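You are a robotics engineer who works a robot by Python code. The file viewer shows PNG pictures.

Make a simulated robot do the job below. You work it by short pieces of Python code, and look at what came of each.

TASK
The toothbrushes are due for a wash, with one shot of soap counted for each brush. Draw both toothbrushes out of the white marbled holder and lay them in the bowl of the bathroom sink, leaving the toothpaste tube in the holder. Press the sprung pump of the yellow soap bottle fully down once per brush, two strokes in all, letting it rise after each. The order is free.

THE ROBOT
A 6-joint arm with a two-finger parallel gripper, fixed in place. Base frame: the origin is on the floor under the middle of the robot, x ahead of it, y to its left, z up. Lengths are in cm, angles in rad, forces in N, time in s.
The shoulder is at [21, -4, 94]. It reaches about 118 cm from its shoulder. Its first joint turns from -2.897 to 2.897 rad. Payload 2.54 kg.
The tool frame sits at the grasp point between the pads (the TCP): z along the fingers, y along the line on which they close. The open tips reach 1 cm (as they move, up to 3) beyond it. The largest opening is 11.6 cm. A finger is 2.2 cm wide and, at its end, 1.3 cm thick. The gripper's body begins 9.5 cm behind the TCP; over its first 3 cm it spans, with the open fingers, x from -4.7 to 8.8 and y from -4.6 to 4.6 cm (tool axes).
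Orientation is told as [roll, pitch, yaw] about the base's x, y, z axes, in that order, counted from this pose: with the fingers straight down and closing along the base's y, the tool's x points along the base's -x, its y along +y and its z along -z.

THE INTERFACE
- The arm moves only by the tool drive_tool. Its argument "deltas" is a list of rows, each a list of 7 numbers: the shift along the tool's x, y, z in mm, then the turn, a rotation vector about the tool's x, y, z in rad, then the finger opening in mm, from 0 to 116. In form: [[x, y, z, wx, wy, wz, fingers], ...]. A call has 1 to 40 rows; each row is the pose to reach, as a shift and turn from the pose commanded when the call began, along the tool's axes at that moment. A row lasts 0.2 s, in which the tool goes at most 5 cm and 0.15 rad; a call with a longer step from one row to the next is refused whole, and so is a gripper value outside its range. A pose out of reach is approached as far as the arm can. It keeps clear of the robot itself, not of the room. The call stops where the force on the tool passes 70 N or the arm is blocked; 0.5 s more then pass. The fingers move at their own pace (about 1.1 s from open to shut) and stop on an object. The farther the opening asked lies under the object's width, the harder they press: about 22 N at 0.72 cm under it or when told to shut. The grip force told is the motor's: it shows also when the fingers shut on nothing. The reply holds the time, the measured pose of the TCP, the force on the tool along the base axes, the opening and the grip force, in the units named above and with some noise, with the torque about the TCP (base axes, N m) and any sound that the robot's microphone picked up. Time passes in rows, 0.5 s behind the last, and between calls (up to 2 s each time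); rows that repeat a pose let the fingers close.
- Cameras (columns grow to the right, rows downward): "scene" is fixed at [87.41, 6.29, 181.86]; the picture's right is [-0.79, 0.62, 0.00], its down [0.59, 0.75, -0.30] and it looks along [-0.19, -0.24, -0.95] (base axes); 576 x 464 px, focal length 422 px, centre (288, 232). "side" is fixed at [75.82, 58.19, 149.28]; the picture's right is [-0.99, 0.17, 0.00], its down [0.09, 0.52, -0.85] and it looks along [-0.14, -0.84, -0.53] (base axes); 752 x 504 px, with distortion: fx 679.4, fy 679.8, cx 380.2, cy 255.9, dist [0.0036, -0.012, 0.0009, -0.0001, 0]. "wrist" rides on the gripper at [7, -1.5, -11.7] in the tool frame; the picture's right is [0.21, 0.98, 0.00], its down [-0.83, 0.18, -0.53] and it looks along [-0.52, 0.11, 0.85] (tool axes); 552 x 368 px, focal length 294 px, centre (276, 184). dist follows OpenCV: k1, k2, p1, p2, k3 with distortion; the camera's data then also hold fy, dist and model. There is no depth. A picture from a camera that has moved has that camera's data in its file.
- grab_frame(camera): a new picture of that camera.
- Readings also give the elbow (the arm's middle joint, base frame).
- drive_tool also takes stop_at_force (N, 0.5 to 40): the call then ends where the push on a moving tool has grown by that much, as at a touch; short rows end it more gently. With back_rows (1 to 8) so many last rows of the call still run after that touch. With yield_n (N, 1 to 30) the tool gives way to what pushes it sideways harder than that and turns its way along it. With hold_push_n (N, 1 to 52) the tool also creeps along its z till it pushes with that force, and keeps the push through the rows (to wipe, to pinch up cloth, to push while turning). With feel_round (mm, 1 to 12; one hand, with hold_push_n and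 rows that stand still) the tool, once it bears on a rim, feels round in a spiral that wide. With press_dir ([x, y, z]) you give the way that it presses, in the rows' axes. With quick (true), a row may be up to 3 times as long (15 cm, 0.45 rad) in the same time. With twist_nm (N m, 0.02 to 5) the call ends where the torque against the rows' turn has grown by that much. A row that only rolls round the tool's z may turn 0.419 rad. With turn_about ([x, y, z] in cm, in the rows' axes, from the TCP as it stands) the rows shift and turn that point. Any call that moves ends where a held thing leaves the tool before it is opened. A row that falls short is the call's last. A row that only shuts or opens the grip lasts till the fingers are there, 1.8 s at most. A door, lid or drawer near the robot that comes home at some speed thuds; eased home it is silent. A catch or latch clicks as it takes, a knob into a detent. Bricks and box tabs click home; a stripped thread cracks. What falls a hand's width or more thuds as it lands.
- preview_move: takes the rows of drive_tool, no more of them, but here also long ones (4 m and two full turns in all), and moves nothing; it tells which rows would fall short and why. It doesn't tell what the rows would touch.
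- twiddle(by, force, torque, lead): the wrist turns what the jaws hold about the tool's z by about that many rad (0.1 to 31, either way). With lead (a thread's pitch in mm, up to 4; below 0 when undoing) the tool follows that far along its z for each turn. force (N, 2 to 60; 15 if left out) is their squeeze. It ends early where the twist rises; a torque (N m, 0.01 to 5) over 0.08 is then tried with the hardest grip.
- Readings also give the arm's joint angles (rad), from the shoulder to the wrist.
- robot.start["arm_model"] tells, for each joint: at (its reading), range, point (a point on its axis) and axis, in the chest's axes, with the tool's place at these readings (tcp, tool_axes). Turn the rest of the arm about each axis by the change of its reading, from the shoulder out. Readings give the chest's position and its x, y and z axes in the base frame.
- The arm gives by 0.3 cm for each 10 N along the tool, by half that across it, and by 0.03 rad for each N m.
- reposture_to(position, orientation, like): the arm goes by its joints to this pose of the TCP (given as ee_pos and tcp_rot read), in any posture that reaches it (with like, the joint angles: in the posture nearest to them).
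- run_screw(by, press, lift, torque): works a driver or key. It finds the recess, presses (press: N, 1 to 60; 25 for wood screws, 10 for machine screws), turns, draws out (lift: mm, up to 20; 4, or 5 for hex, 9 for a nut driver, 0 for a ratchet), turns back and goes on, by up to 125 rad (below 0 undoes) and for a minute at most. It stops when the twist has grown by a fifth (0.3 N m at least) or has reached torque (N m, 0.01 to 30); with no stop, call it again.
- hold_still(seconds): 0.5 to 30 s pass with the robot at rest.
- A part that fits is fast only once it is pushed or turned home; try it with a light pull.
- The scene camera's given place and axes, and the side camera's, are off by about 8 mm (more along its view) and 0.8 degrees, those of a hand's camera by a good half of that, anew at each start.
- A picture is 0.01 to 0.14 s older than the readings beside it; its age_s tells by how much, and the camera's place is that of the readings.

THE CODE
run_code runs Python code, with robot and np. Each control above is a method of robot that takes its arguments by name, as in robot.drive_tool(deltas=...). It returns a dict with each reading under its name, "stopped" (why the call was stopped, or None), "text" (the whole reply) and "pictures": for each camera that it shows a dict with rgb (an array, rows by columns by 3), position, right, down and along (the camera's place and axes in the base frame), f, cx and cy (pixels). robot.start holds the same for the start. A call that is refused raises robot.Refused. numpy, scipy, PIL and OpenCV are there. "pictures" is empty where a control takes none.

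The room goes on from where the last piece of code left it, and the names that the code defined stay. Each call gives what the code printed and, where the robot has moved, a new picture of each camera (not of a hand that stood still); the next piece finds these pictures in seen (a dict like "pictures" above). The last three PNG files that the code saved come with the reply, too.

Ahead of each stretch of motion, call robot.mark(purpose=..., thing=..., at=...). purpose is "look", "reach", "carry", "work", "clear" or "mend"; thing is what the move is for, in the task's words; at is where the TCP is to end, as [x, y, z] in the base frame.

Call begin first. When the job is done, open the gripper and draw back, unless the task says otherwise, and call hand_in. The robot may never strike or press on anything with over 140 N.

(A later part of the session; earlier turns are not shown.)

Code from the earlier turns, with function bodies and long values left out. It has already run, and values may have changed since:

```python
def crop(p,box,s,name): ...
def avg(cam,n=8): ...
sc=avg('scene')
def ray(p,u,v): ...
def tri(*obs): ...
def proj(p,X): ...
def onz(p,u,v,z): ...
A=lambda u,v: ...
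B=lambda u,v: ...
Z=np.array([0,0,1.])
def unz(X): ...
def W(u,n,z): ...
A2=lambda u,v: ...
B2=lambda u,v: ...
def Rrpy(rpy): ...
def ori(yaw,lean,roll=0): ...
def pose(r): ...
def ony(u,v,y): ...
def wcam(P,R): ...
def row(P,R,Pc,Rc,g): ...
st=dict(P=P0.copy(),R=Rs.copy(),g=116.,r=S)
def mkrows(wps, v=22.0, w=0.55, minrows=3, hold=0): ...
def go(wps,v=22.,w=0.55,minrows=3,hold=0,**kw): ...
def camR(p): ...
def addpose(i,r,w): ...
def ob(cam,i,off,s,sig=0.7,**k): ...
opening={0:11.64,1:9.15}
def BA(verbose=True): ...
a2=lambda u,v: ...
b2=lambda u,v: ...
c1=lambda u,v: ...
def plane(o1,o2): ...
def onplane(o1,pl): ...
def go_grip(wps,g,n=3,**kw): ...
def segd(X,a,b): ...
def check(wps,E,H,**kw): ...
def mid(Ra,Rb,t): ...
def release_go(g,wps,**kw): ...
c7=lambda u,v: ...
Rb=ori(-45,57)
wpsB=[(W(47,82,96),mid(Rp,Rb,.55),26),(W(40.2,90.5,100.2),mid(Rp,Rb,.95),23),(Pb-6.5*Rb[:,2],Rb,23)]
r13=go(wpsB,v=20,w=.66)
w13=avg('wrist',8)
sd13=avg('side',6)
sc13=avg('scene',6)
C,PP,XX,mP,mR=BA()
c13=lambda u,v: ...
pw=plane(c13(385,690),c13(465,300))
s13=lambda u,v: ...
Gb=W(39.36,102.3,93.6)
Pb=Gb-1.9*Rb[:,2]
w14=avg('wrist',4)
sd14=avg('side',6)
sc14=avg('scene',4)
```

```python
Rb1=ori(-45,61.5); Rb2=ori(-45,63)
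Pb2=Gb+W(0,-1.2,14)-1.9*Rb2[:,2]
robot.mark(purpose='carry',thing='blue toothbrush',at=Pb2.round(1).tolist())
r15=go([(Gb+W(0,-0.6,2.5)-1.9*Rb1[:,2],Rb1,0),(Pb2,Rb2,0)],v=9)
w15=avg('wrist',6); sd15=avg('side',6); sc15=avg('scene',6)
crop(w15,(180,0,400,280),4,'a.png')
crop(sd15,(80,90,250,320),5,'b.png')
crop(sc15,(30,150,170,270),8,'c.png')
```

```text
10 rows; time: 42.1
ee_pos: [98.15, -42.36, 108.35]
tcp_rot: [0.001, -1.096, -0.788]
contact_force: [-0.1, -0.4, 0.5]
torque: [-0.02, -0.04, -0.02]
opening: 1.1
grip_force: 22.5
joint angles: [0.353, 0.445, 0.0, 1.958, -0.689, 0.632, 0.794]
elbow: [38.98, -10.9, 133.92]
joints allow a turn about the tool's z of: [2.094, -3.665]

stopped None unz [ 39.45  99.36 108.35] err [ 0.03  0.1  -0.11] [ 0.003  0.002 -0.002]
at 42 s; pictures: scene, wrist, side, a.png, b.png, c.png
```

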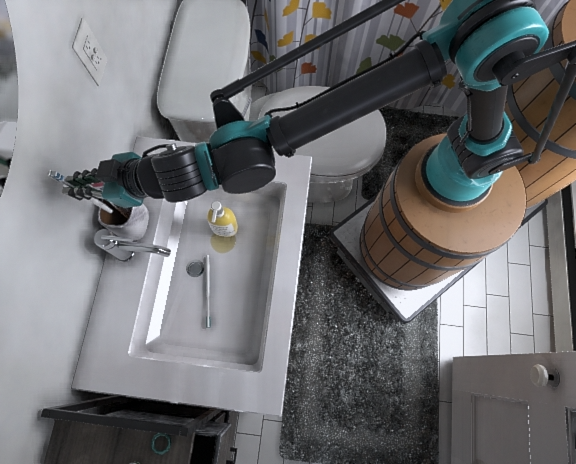

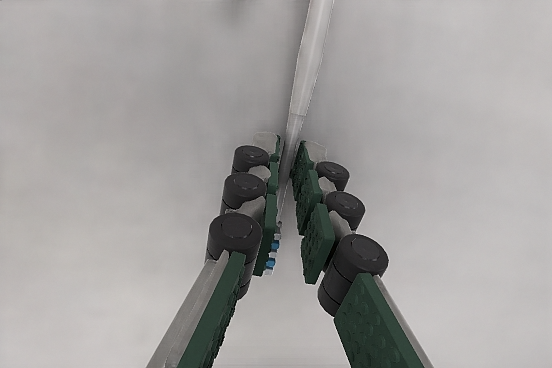

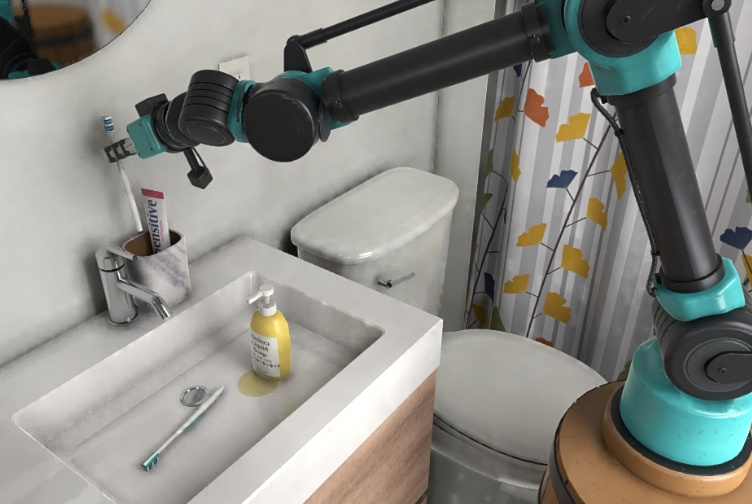

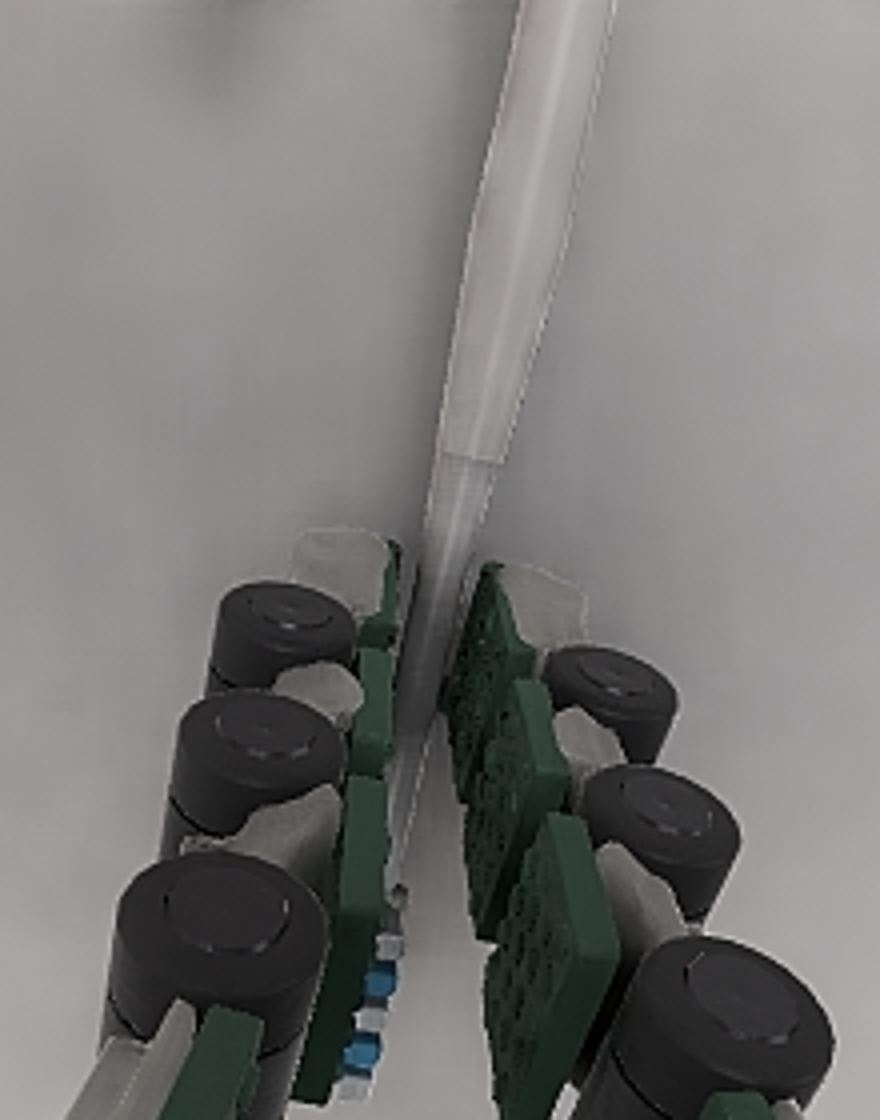

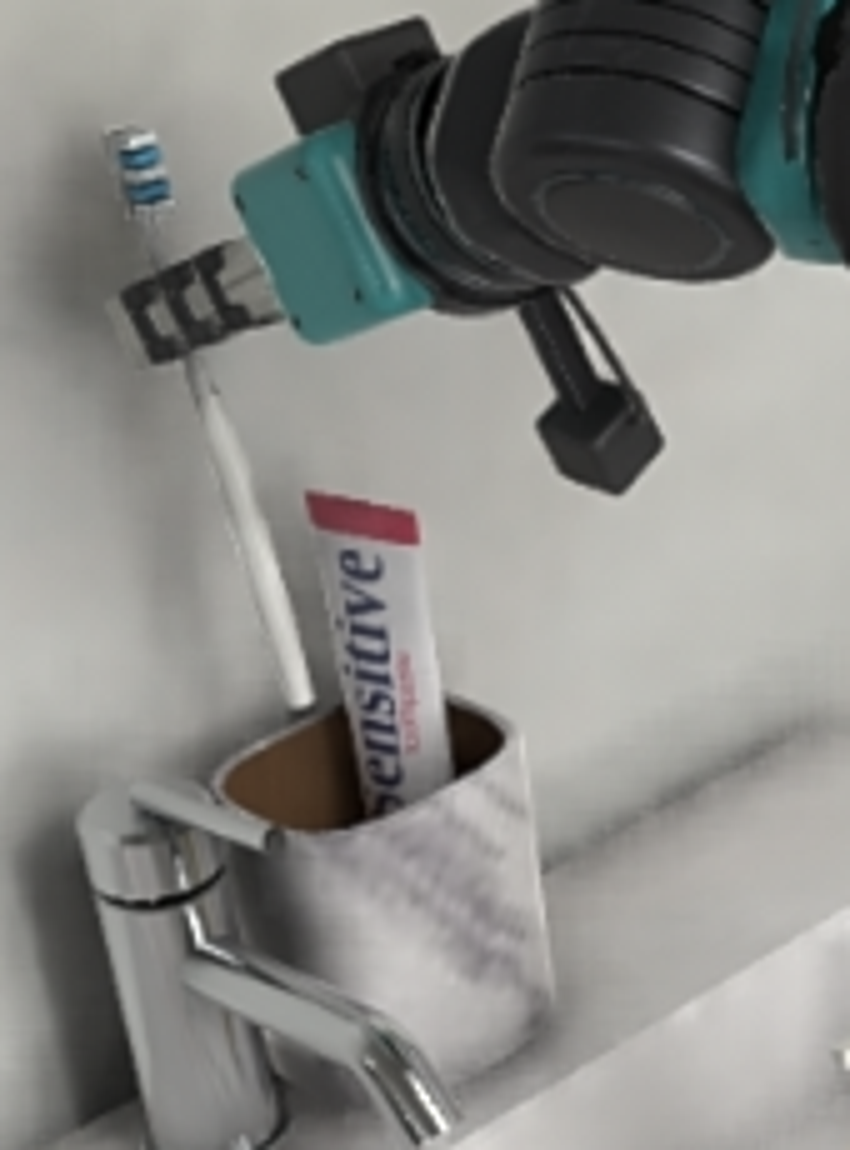

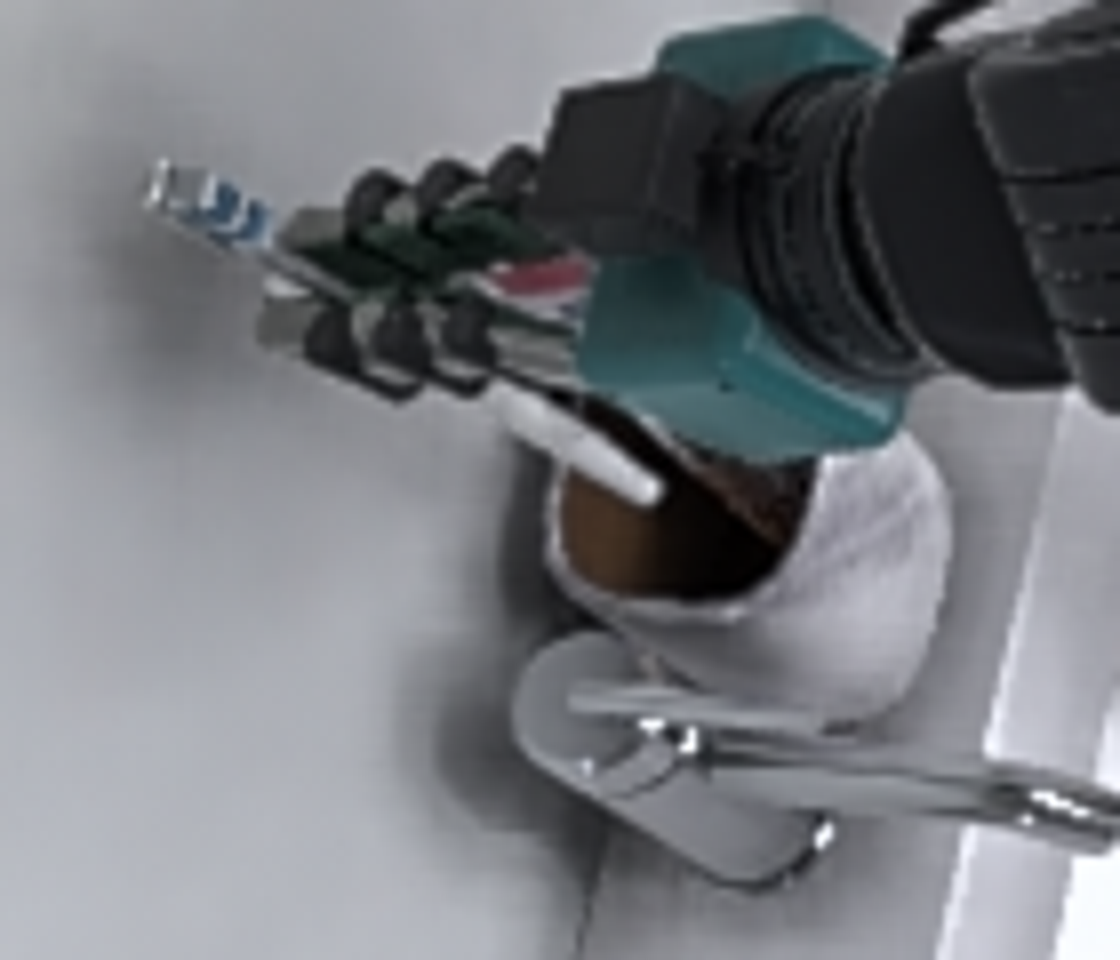

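```python
P15,R15=pose(r15)
E,e=tri((C['side'],80+303/5,90+709/5),(C['scene'],30+655/8,150+492/8)); print('end',unz(E),e)
H,e=tri((C['side'],80+120/5,90+128/5),(C['scene'],30+155/8,150+185/8)); print('head',unz(H),e)
bE=R15.T@(E-P15); bH=R15.T@(H-P15); print(bE,bH)
print('green lies',unz(tri((C['side'],224,388),(C['scene'],208,255))[0]),unz(tri((C['side'],143,465),(C['scene'],208.5,327))[0]))
for L in(-8,-10,-12,-14):
    R=ori(45,L); print(L,(R@bE)[2].round(2),(R@bH)[2].round(2),(R@[-1.1,0,2.9])[2].round(2))
Rq=ori(50,-12); Pq=W(55.5,72.5,74.8)
wpsQ=[(W(43.5,87,107),mid(Rb2,Rq,.2),0),(W(52.5,76.5,100),mid(Rb2,Rq,.55),0),(W(55.5,72.7,87),mid(Rb2,Rq,.9),0),(Pq+1.5*Z,Rq,0)]
check(wpsQ,bE,bH,v=18,w=.62)
```

```text
end [39.29 98.83 94.48] [0.06, 0.06]
head [ 39.41 102.53 113.21] [0.08, 0.08]
[12.57803176 -0.16988324  5.86931484] [-5.77388545 -0.02769663  0.60197986]
green lies [41.06 81.1  71.9 ] [59.69 77.46 73.11]
-8 -4.06 -1.4 -3.02
-10 -3.6 -1.6 -3.05
-12 -3.13 -1.79 -3.07
-14 -2.65 -1.98 -3.08
[ 39.53  98.7  108.45] [39.22 98.1  94.58]
[ 40.06  96.62 108.39] [39.3  95.66 94.57]
[ 41.    93.3  108.22] [39.47 91.78 94.5 ]
[ 42.23  89.74 107.77] [39.7  87.61 94.29]
[ 43.56  86.9  106.96] [39.97 84.23 93.81]
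[ 45.19  84.47 105.94] [40.48 81.38 93.25]
[ 47.1   82.16 104.89] [41.24 78.76 92.77]
[ 49.06  80.06 103.71] [42.05 76.49 92.27]
[ 50.84  78.26 102.32] [42.71 74.67 91.66]
[ 52.19  76.86 100.63] [43.01 73.4  90.8 ]
[53.06 75.85 98.62] [42.9  72.68 89.71]
[53.86 75.04 96.47] [42.77 72.34 88.57]
[54.56 74.35 94.16] [42.66 72.27 87.31]
[55.1  73.73 91.67] [42.58 72.38 85.82]
[55.43 73.13 88.98] [42.49 72.53 84.  ]
[55.5  72.53 86.04] [42.3  72.59 81.74]
[55.5  72.32 82.48] [42.15 72.96 78.73]
[55.5  72.39 79.12] [42.08 73.45 75.75]
[55.5  72.47 77.01] [42.05 73.75 73.83]
[55.5 72.5 76.3] [42.04 73.85 73.17]
{('brush', 'pump'): 5.3, ('brush', 'lever'): 5.0, ('brush', 'tap'): 4.3, ('brush', 'tube'): 4.0, ('brush', 'tube2'): 4.2, ('brush', 'rim'): 3.3, ('brush', 'wall'): 2.6, ('hand', 'wall'): 2.6}
every row is in reach
at 42 s; pictures: scene, wrist, side
```

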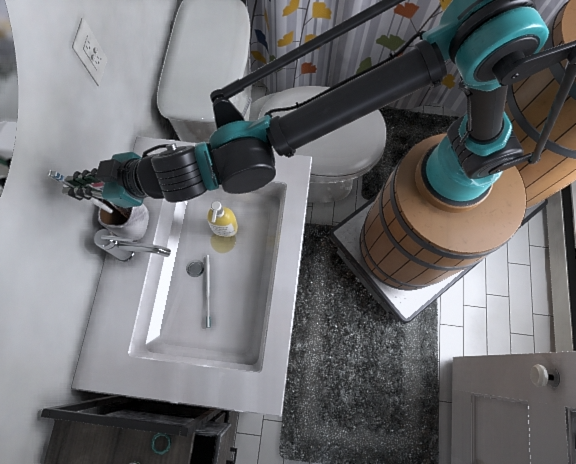

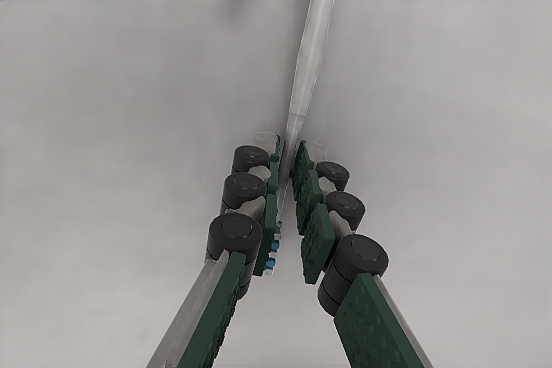

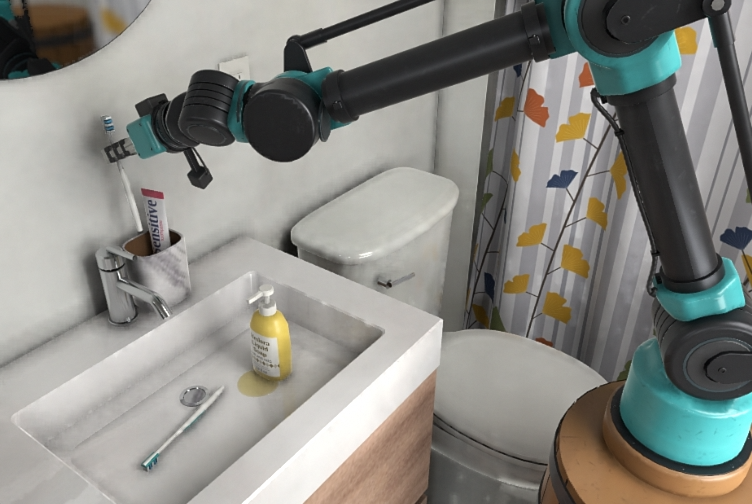

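```python
Rq=ori(50,-13.5); Pq=W(54.7,72.8,74.75)
wpsQ=[(W(43.5,87,107),mid(Rb2,Rq,.2),0),(W(52.3,76.7,100),mid(Rb2,Rq,.55),0),(W(54.7,73,87),mid(Rb2,Rq,.9),0),(Pq+1.5*Z,Rq,0)]
robot.mark(purpose='carry',thing='blue toothbrush',at=Pq.round(1).tolist())
r16=go(wpsQ,v=18,w=.62)
if not r16['stopped']: r17=go([(Pq,Rq,0)],v=2.5,stop_at_force=3)
sd17=avg('side',4); crop(sd17,(60,330,320,504),4,'b.png')
```

```text
21 rows; time: 46.8
ee_pos: [90.14, -12.77, 76.16]
tcp_rot: [-0.004, 0.235, 0.869]
contact_force: [0.2, -0.4, 0.1]
torque: [-0.02, -0.02, -0.03]
opening: 1.05
grip_force: 21.5
joint angles: [0.059, 0.812, 0.0, 2.258, -0.192, 1.707, -0.941]
elbow: [53.21, -5.82, 124.54]
joints allow a turn about the tool's z of: [3.84, -1.92]

stopped None unz [54.71 72.77 76.16] err [-0.02  0.03 -0.09] [-0.002 -0.003 -0.003]
5 rows; time: 48.1
ee_pos: [90.28, -12.61, 74.76]
tcp_rot: [-0.002, 0.235, 0.869]
contact_force: [-0.9, 0.2, -0.8]
torque: [0.03, -0.01, 0.02]
opening: 1.05
grip_force: 22.3
joint angles: [0.058, 0.833, 0.0, 2.283, -0.192, 1.709, -0.941]
elbow: [53.97, -5.96, 123.94]
joints allow a turn about the tool's z of: [3.84, -1.92]

stopped None unz [54.92 72.75 74.76] err [0.12 0.19 0.01] [-0.001 -0.002 -0.003]
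at 48 s; pictures: scene, wrist, side, b.png
```

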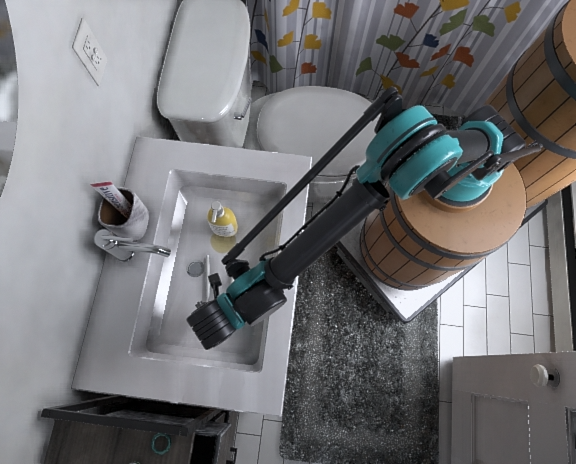

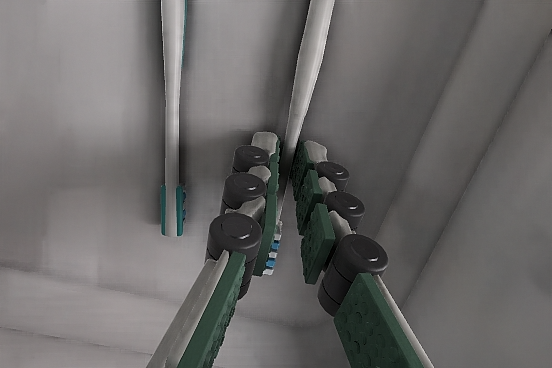

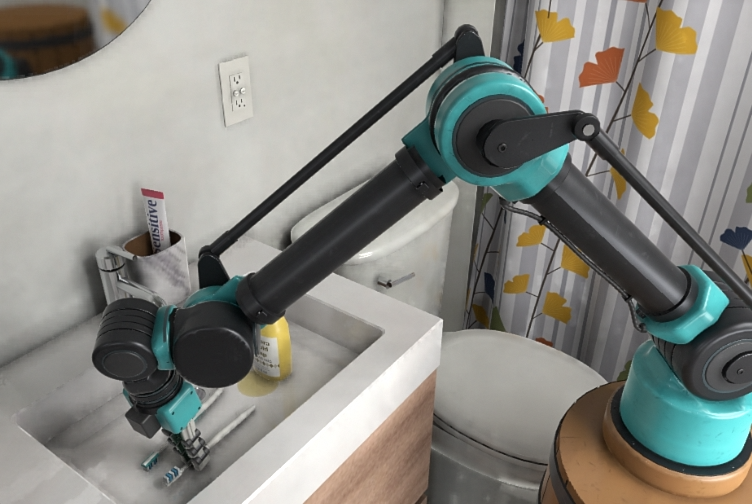

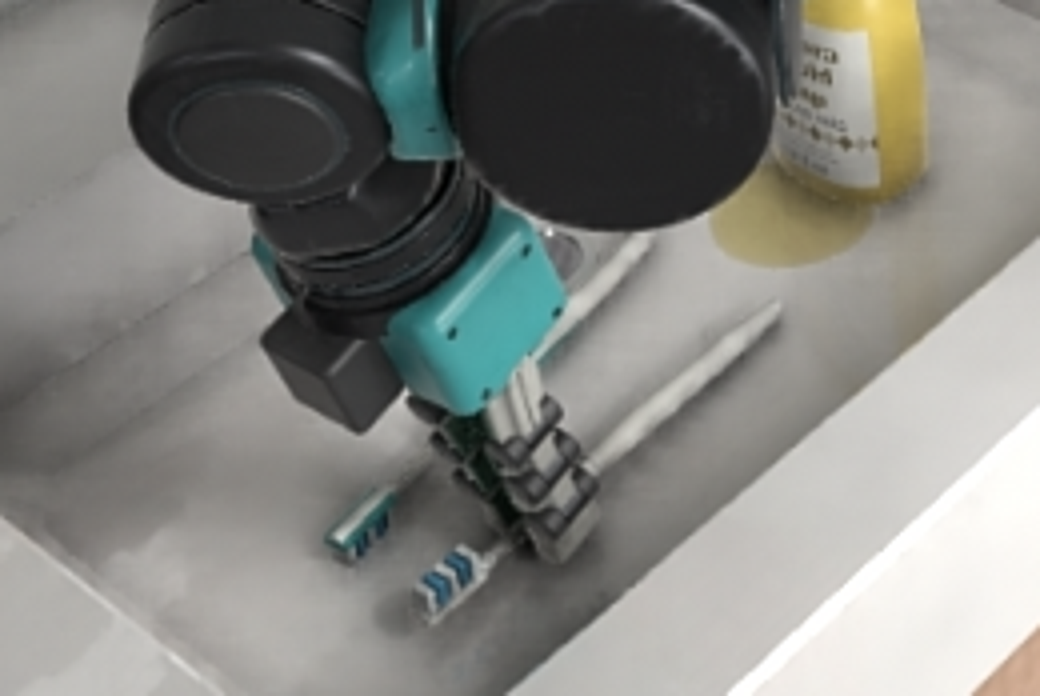

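```python
Pe=W(51,60,102)
robot.mark(purpose='clear',thing='blue toothbrush',at=Pe.round(1).tolist())
r=robot.drive_tool(deltas=[[0,0,0,0,0,0,32]]); st['g']=32; print(r['text'].split('joint')[0])
r18=go([(Pq+10*Z,Rq,36),(Pe,ori(45,-5),90)],v=18)
sd18=avg('side',6); sc18=avg('scene',6)
crop(sc18,(60,150,320,400),4,'a.png'); crop(sd18,(60,170,340,504),3,'b.png')
a=np.hstack([sc['rgb'][165:290,65:255],sc18['rgb'][165:290,65:255]]); crop(dict(rgb=a),(0,0,380,125),4,'c.png')
```

```text
time: 48.8
ee_pos: [90.28, -12.6, 74.77]
tcp_rot: [-0.001, 0.235, 0.87]
contact_force: [0.4, -0.4, 0.2]
mean force: [-0.01, -0.08, -0.34]
torque: [0.02, -0.02, 0.0]
opening: 3.21
grip_force: 0.0

11 rows; time: 51.5
ee_pos: [78.59, -6.16, 101.77]
tcp_rot: [-0.002, 0.095, 0.787]
contact_force: [-0.5, -0.3, 0.0]
torque: [0.01, 0.0, -0.01]
opening: 8.97
grip_force: 0.0
joint angles: [0.007, 0.253, 0.0, 1.859, -0.068, 1.634, -0.798]
elbow: [32.37, -4.39, 137.0]
joints allow a turn about the tool's z of: [3.665, -2.094]

stopped None unz [ 51.22  59.93 101.77] err [ 0.1   0.2  -0.23] [-0.007  0.004  0.002]
at 51 s; pictures: scene, wrist, side, a.png, b.png, c.png
```

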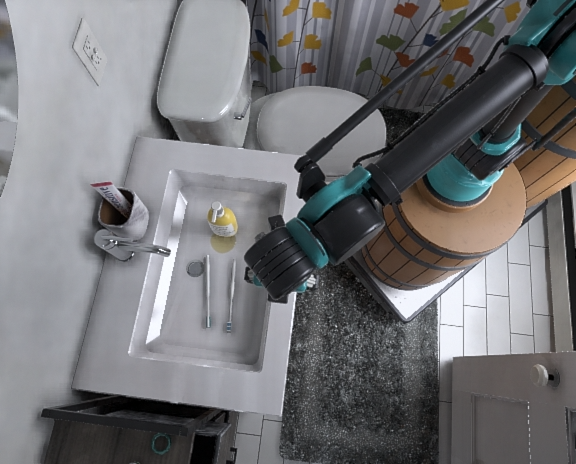

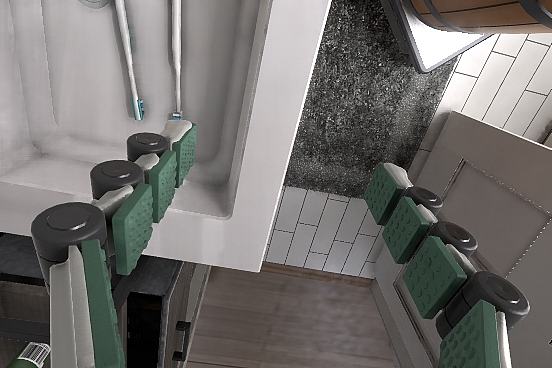

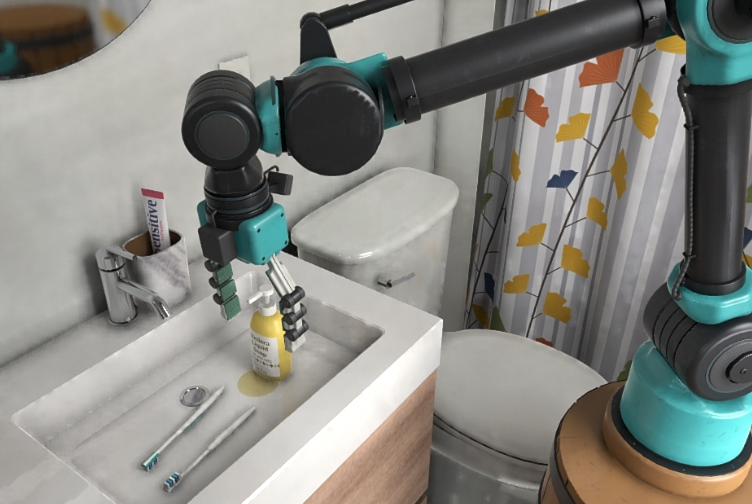

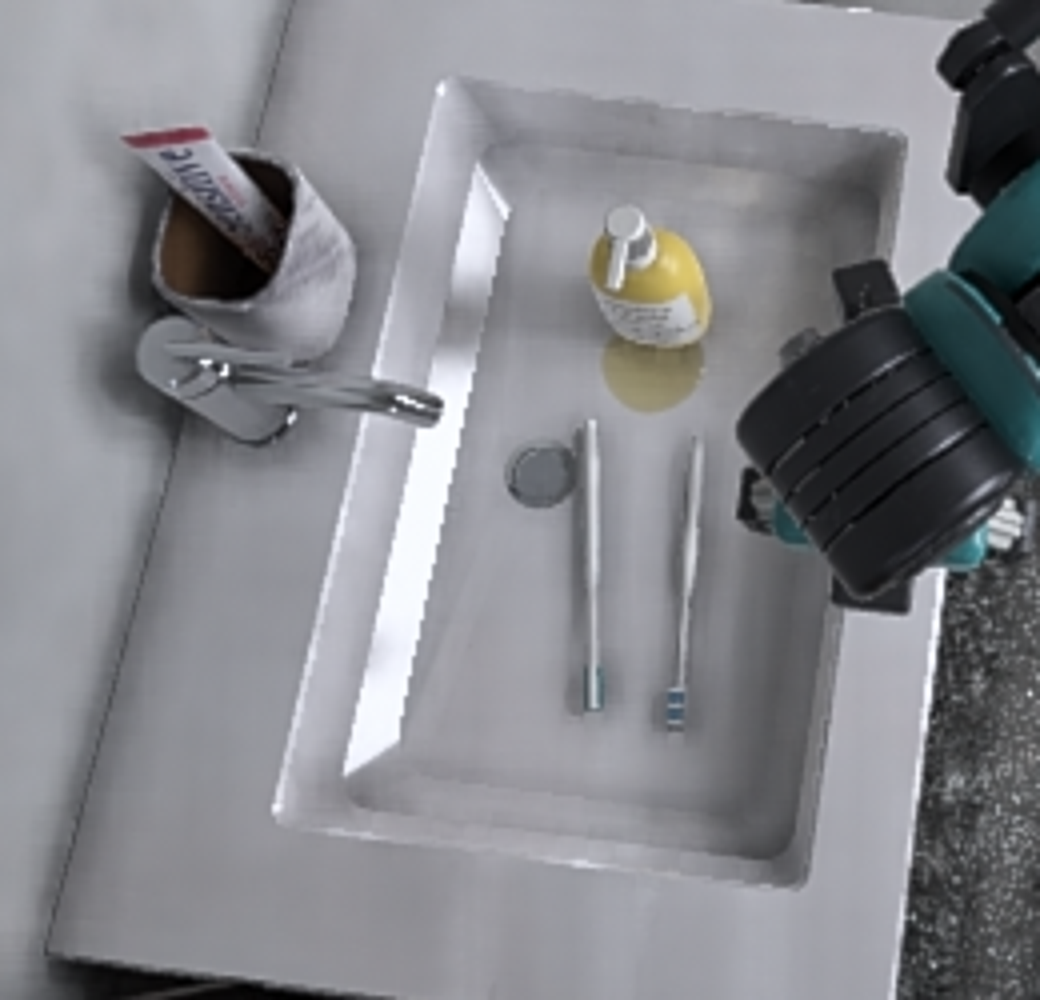

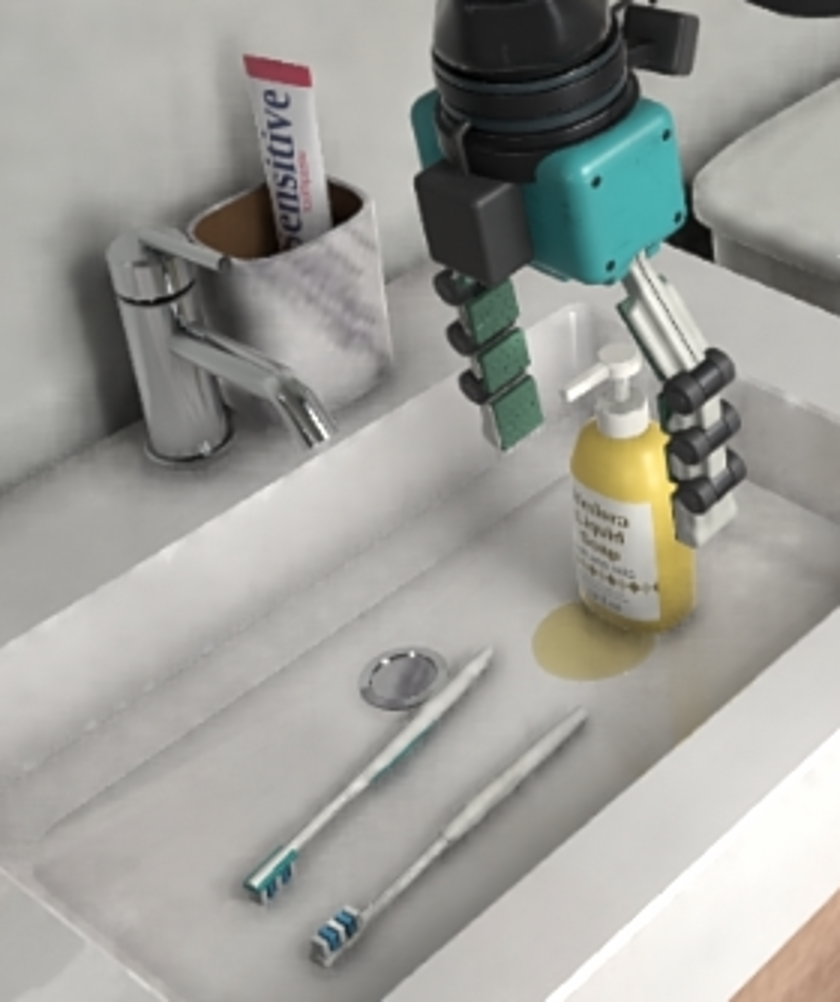

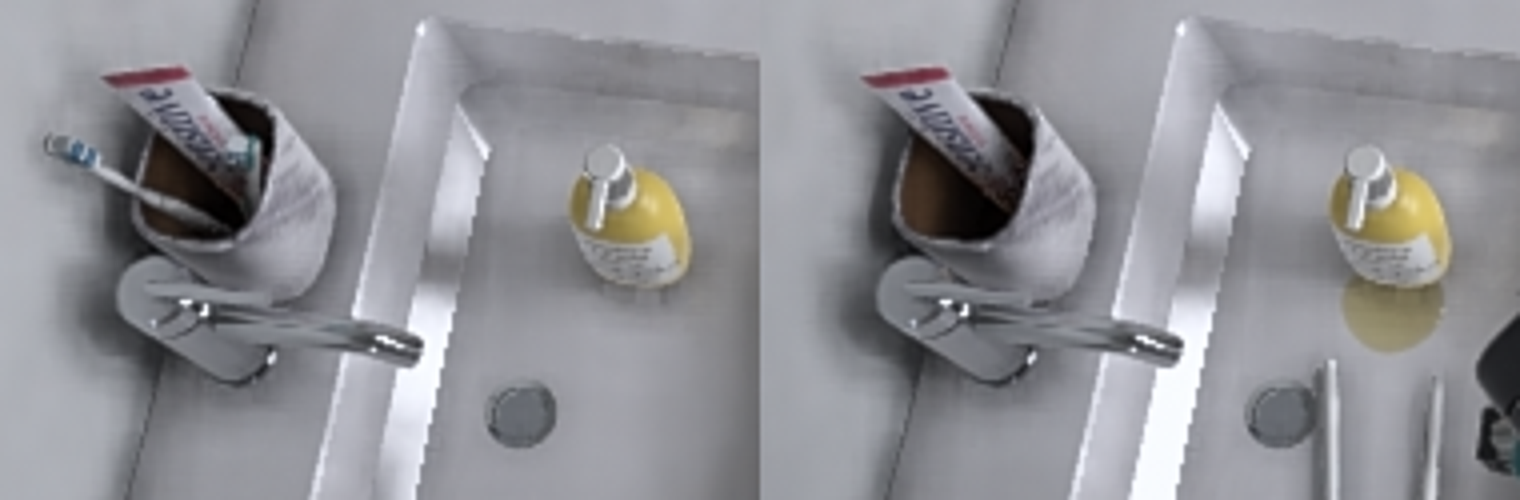

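Request:
hand_in()

```text
Handed in.
```

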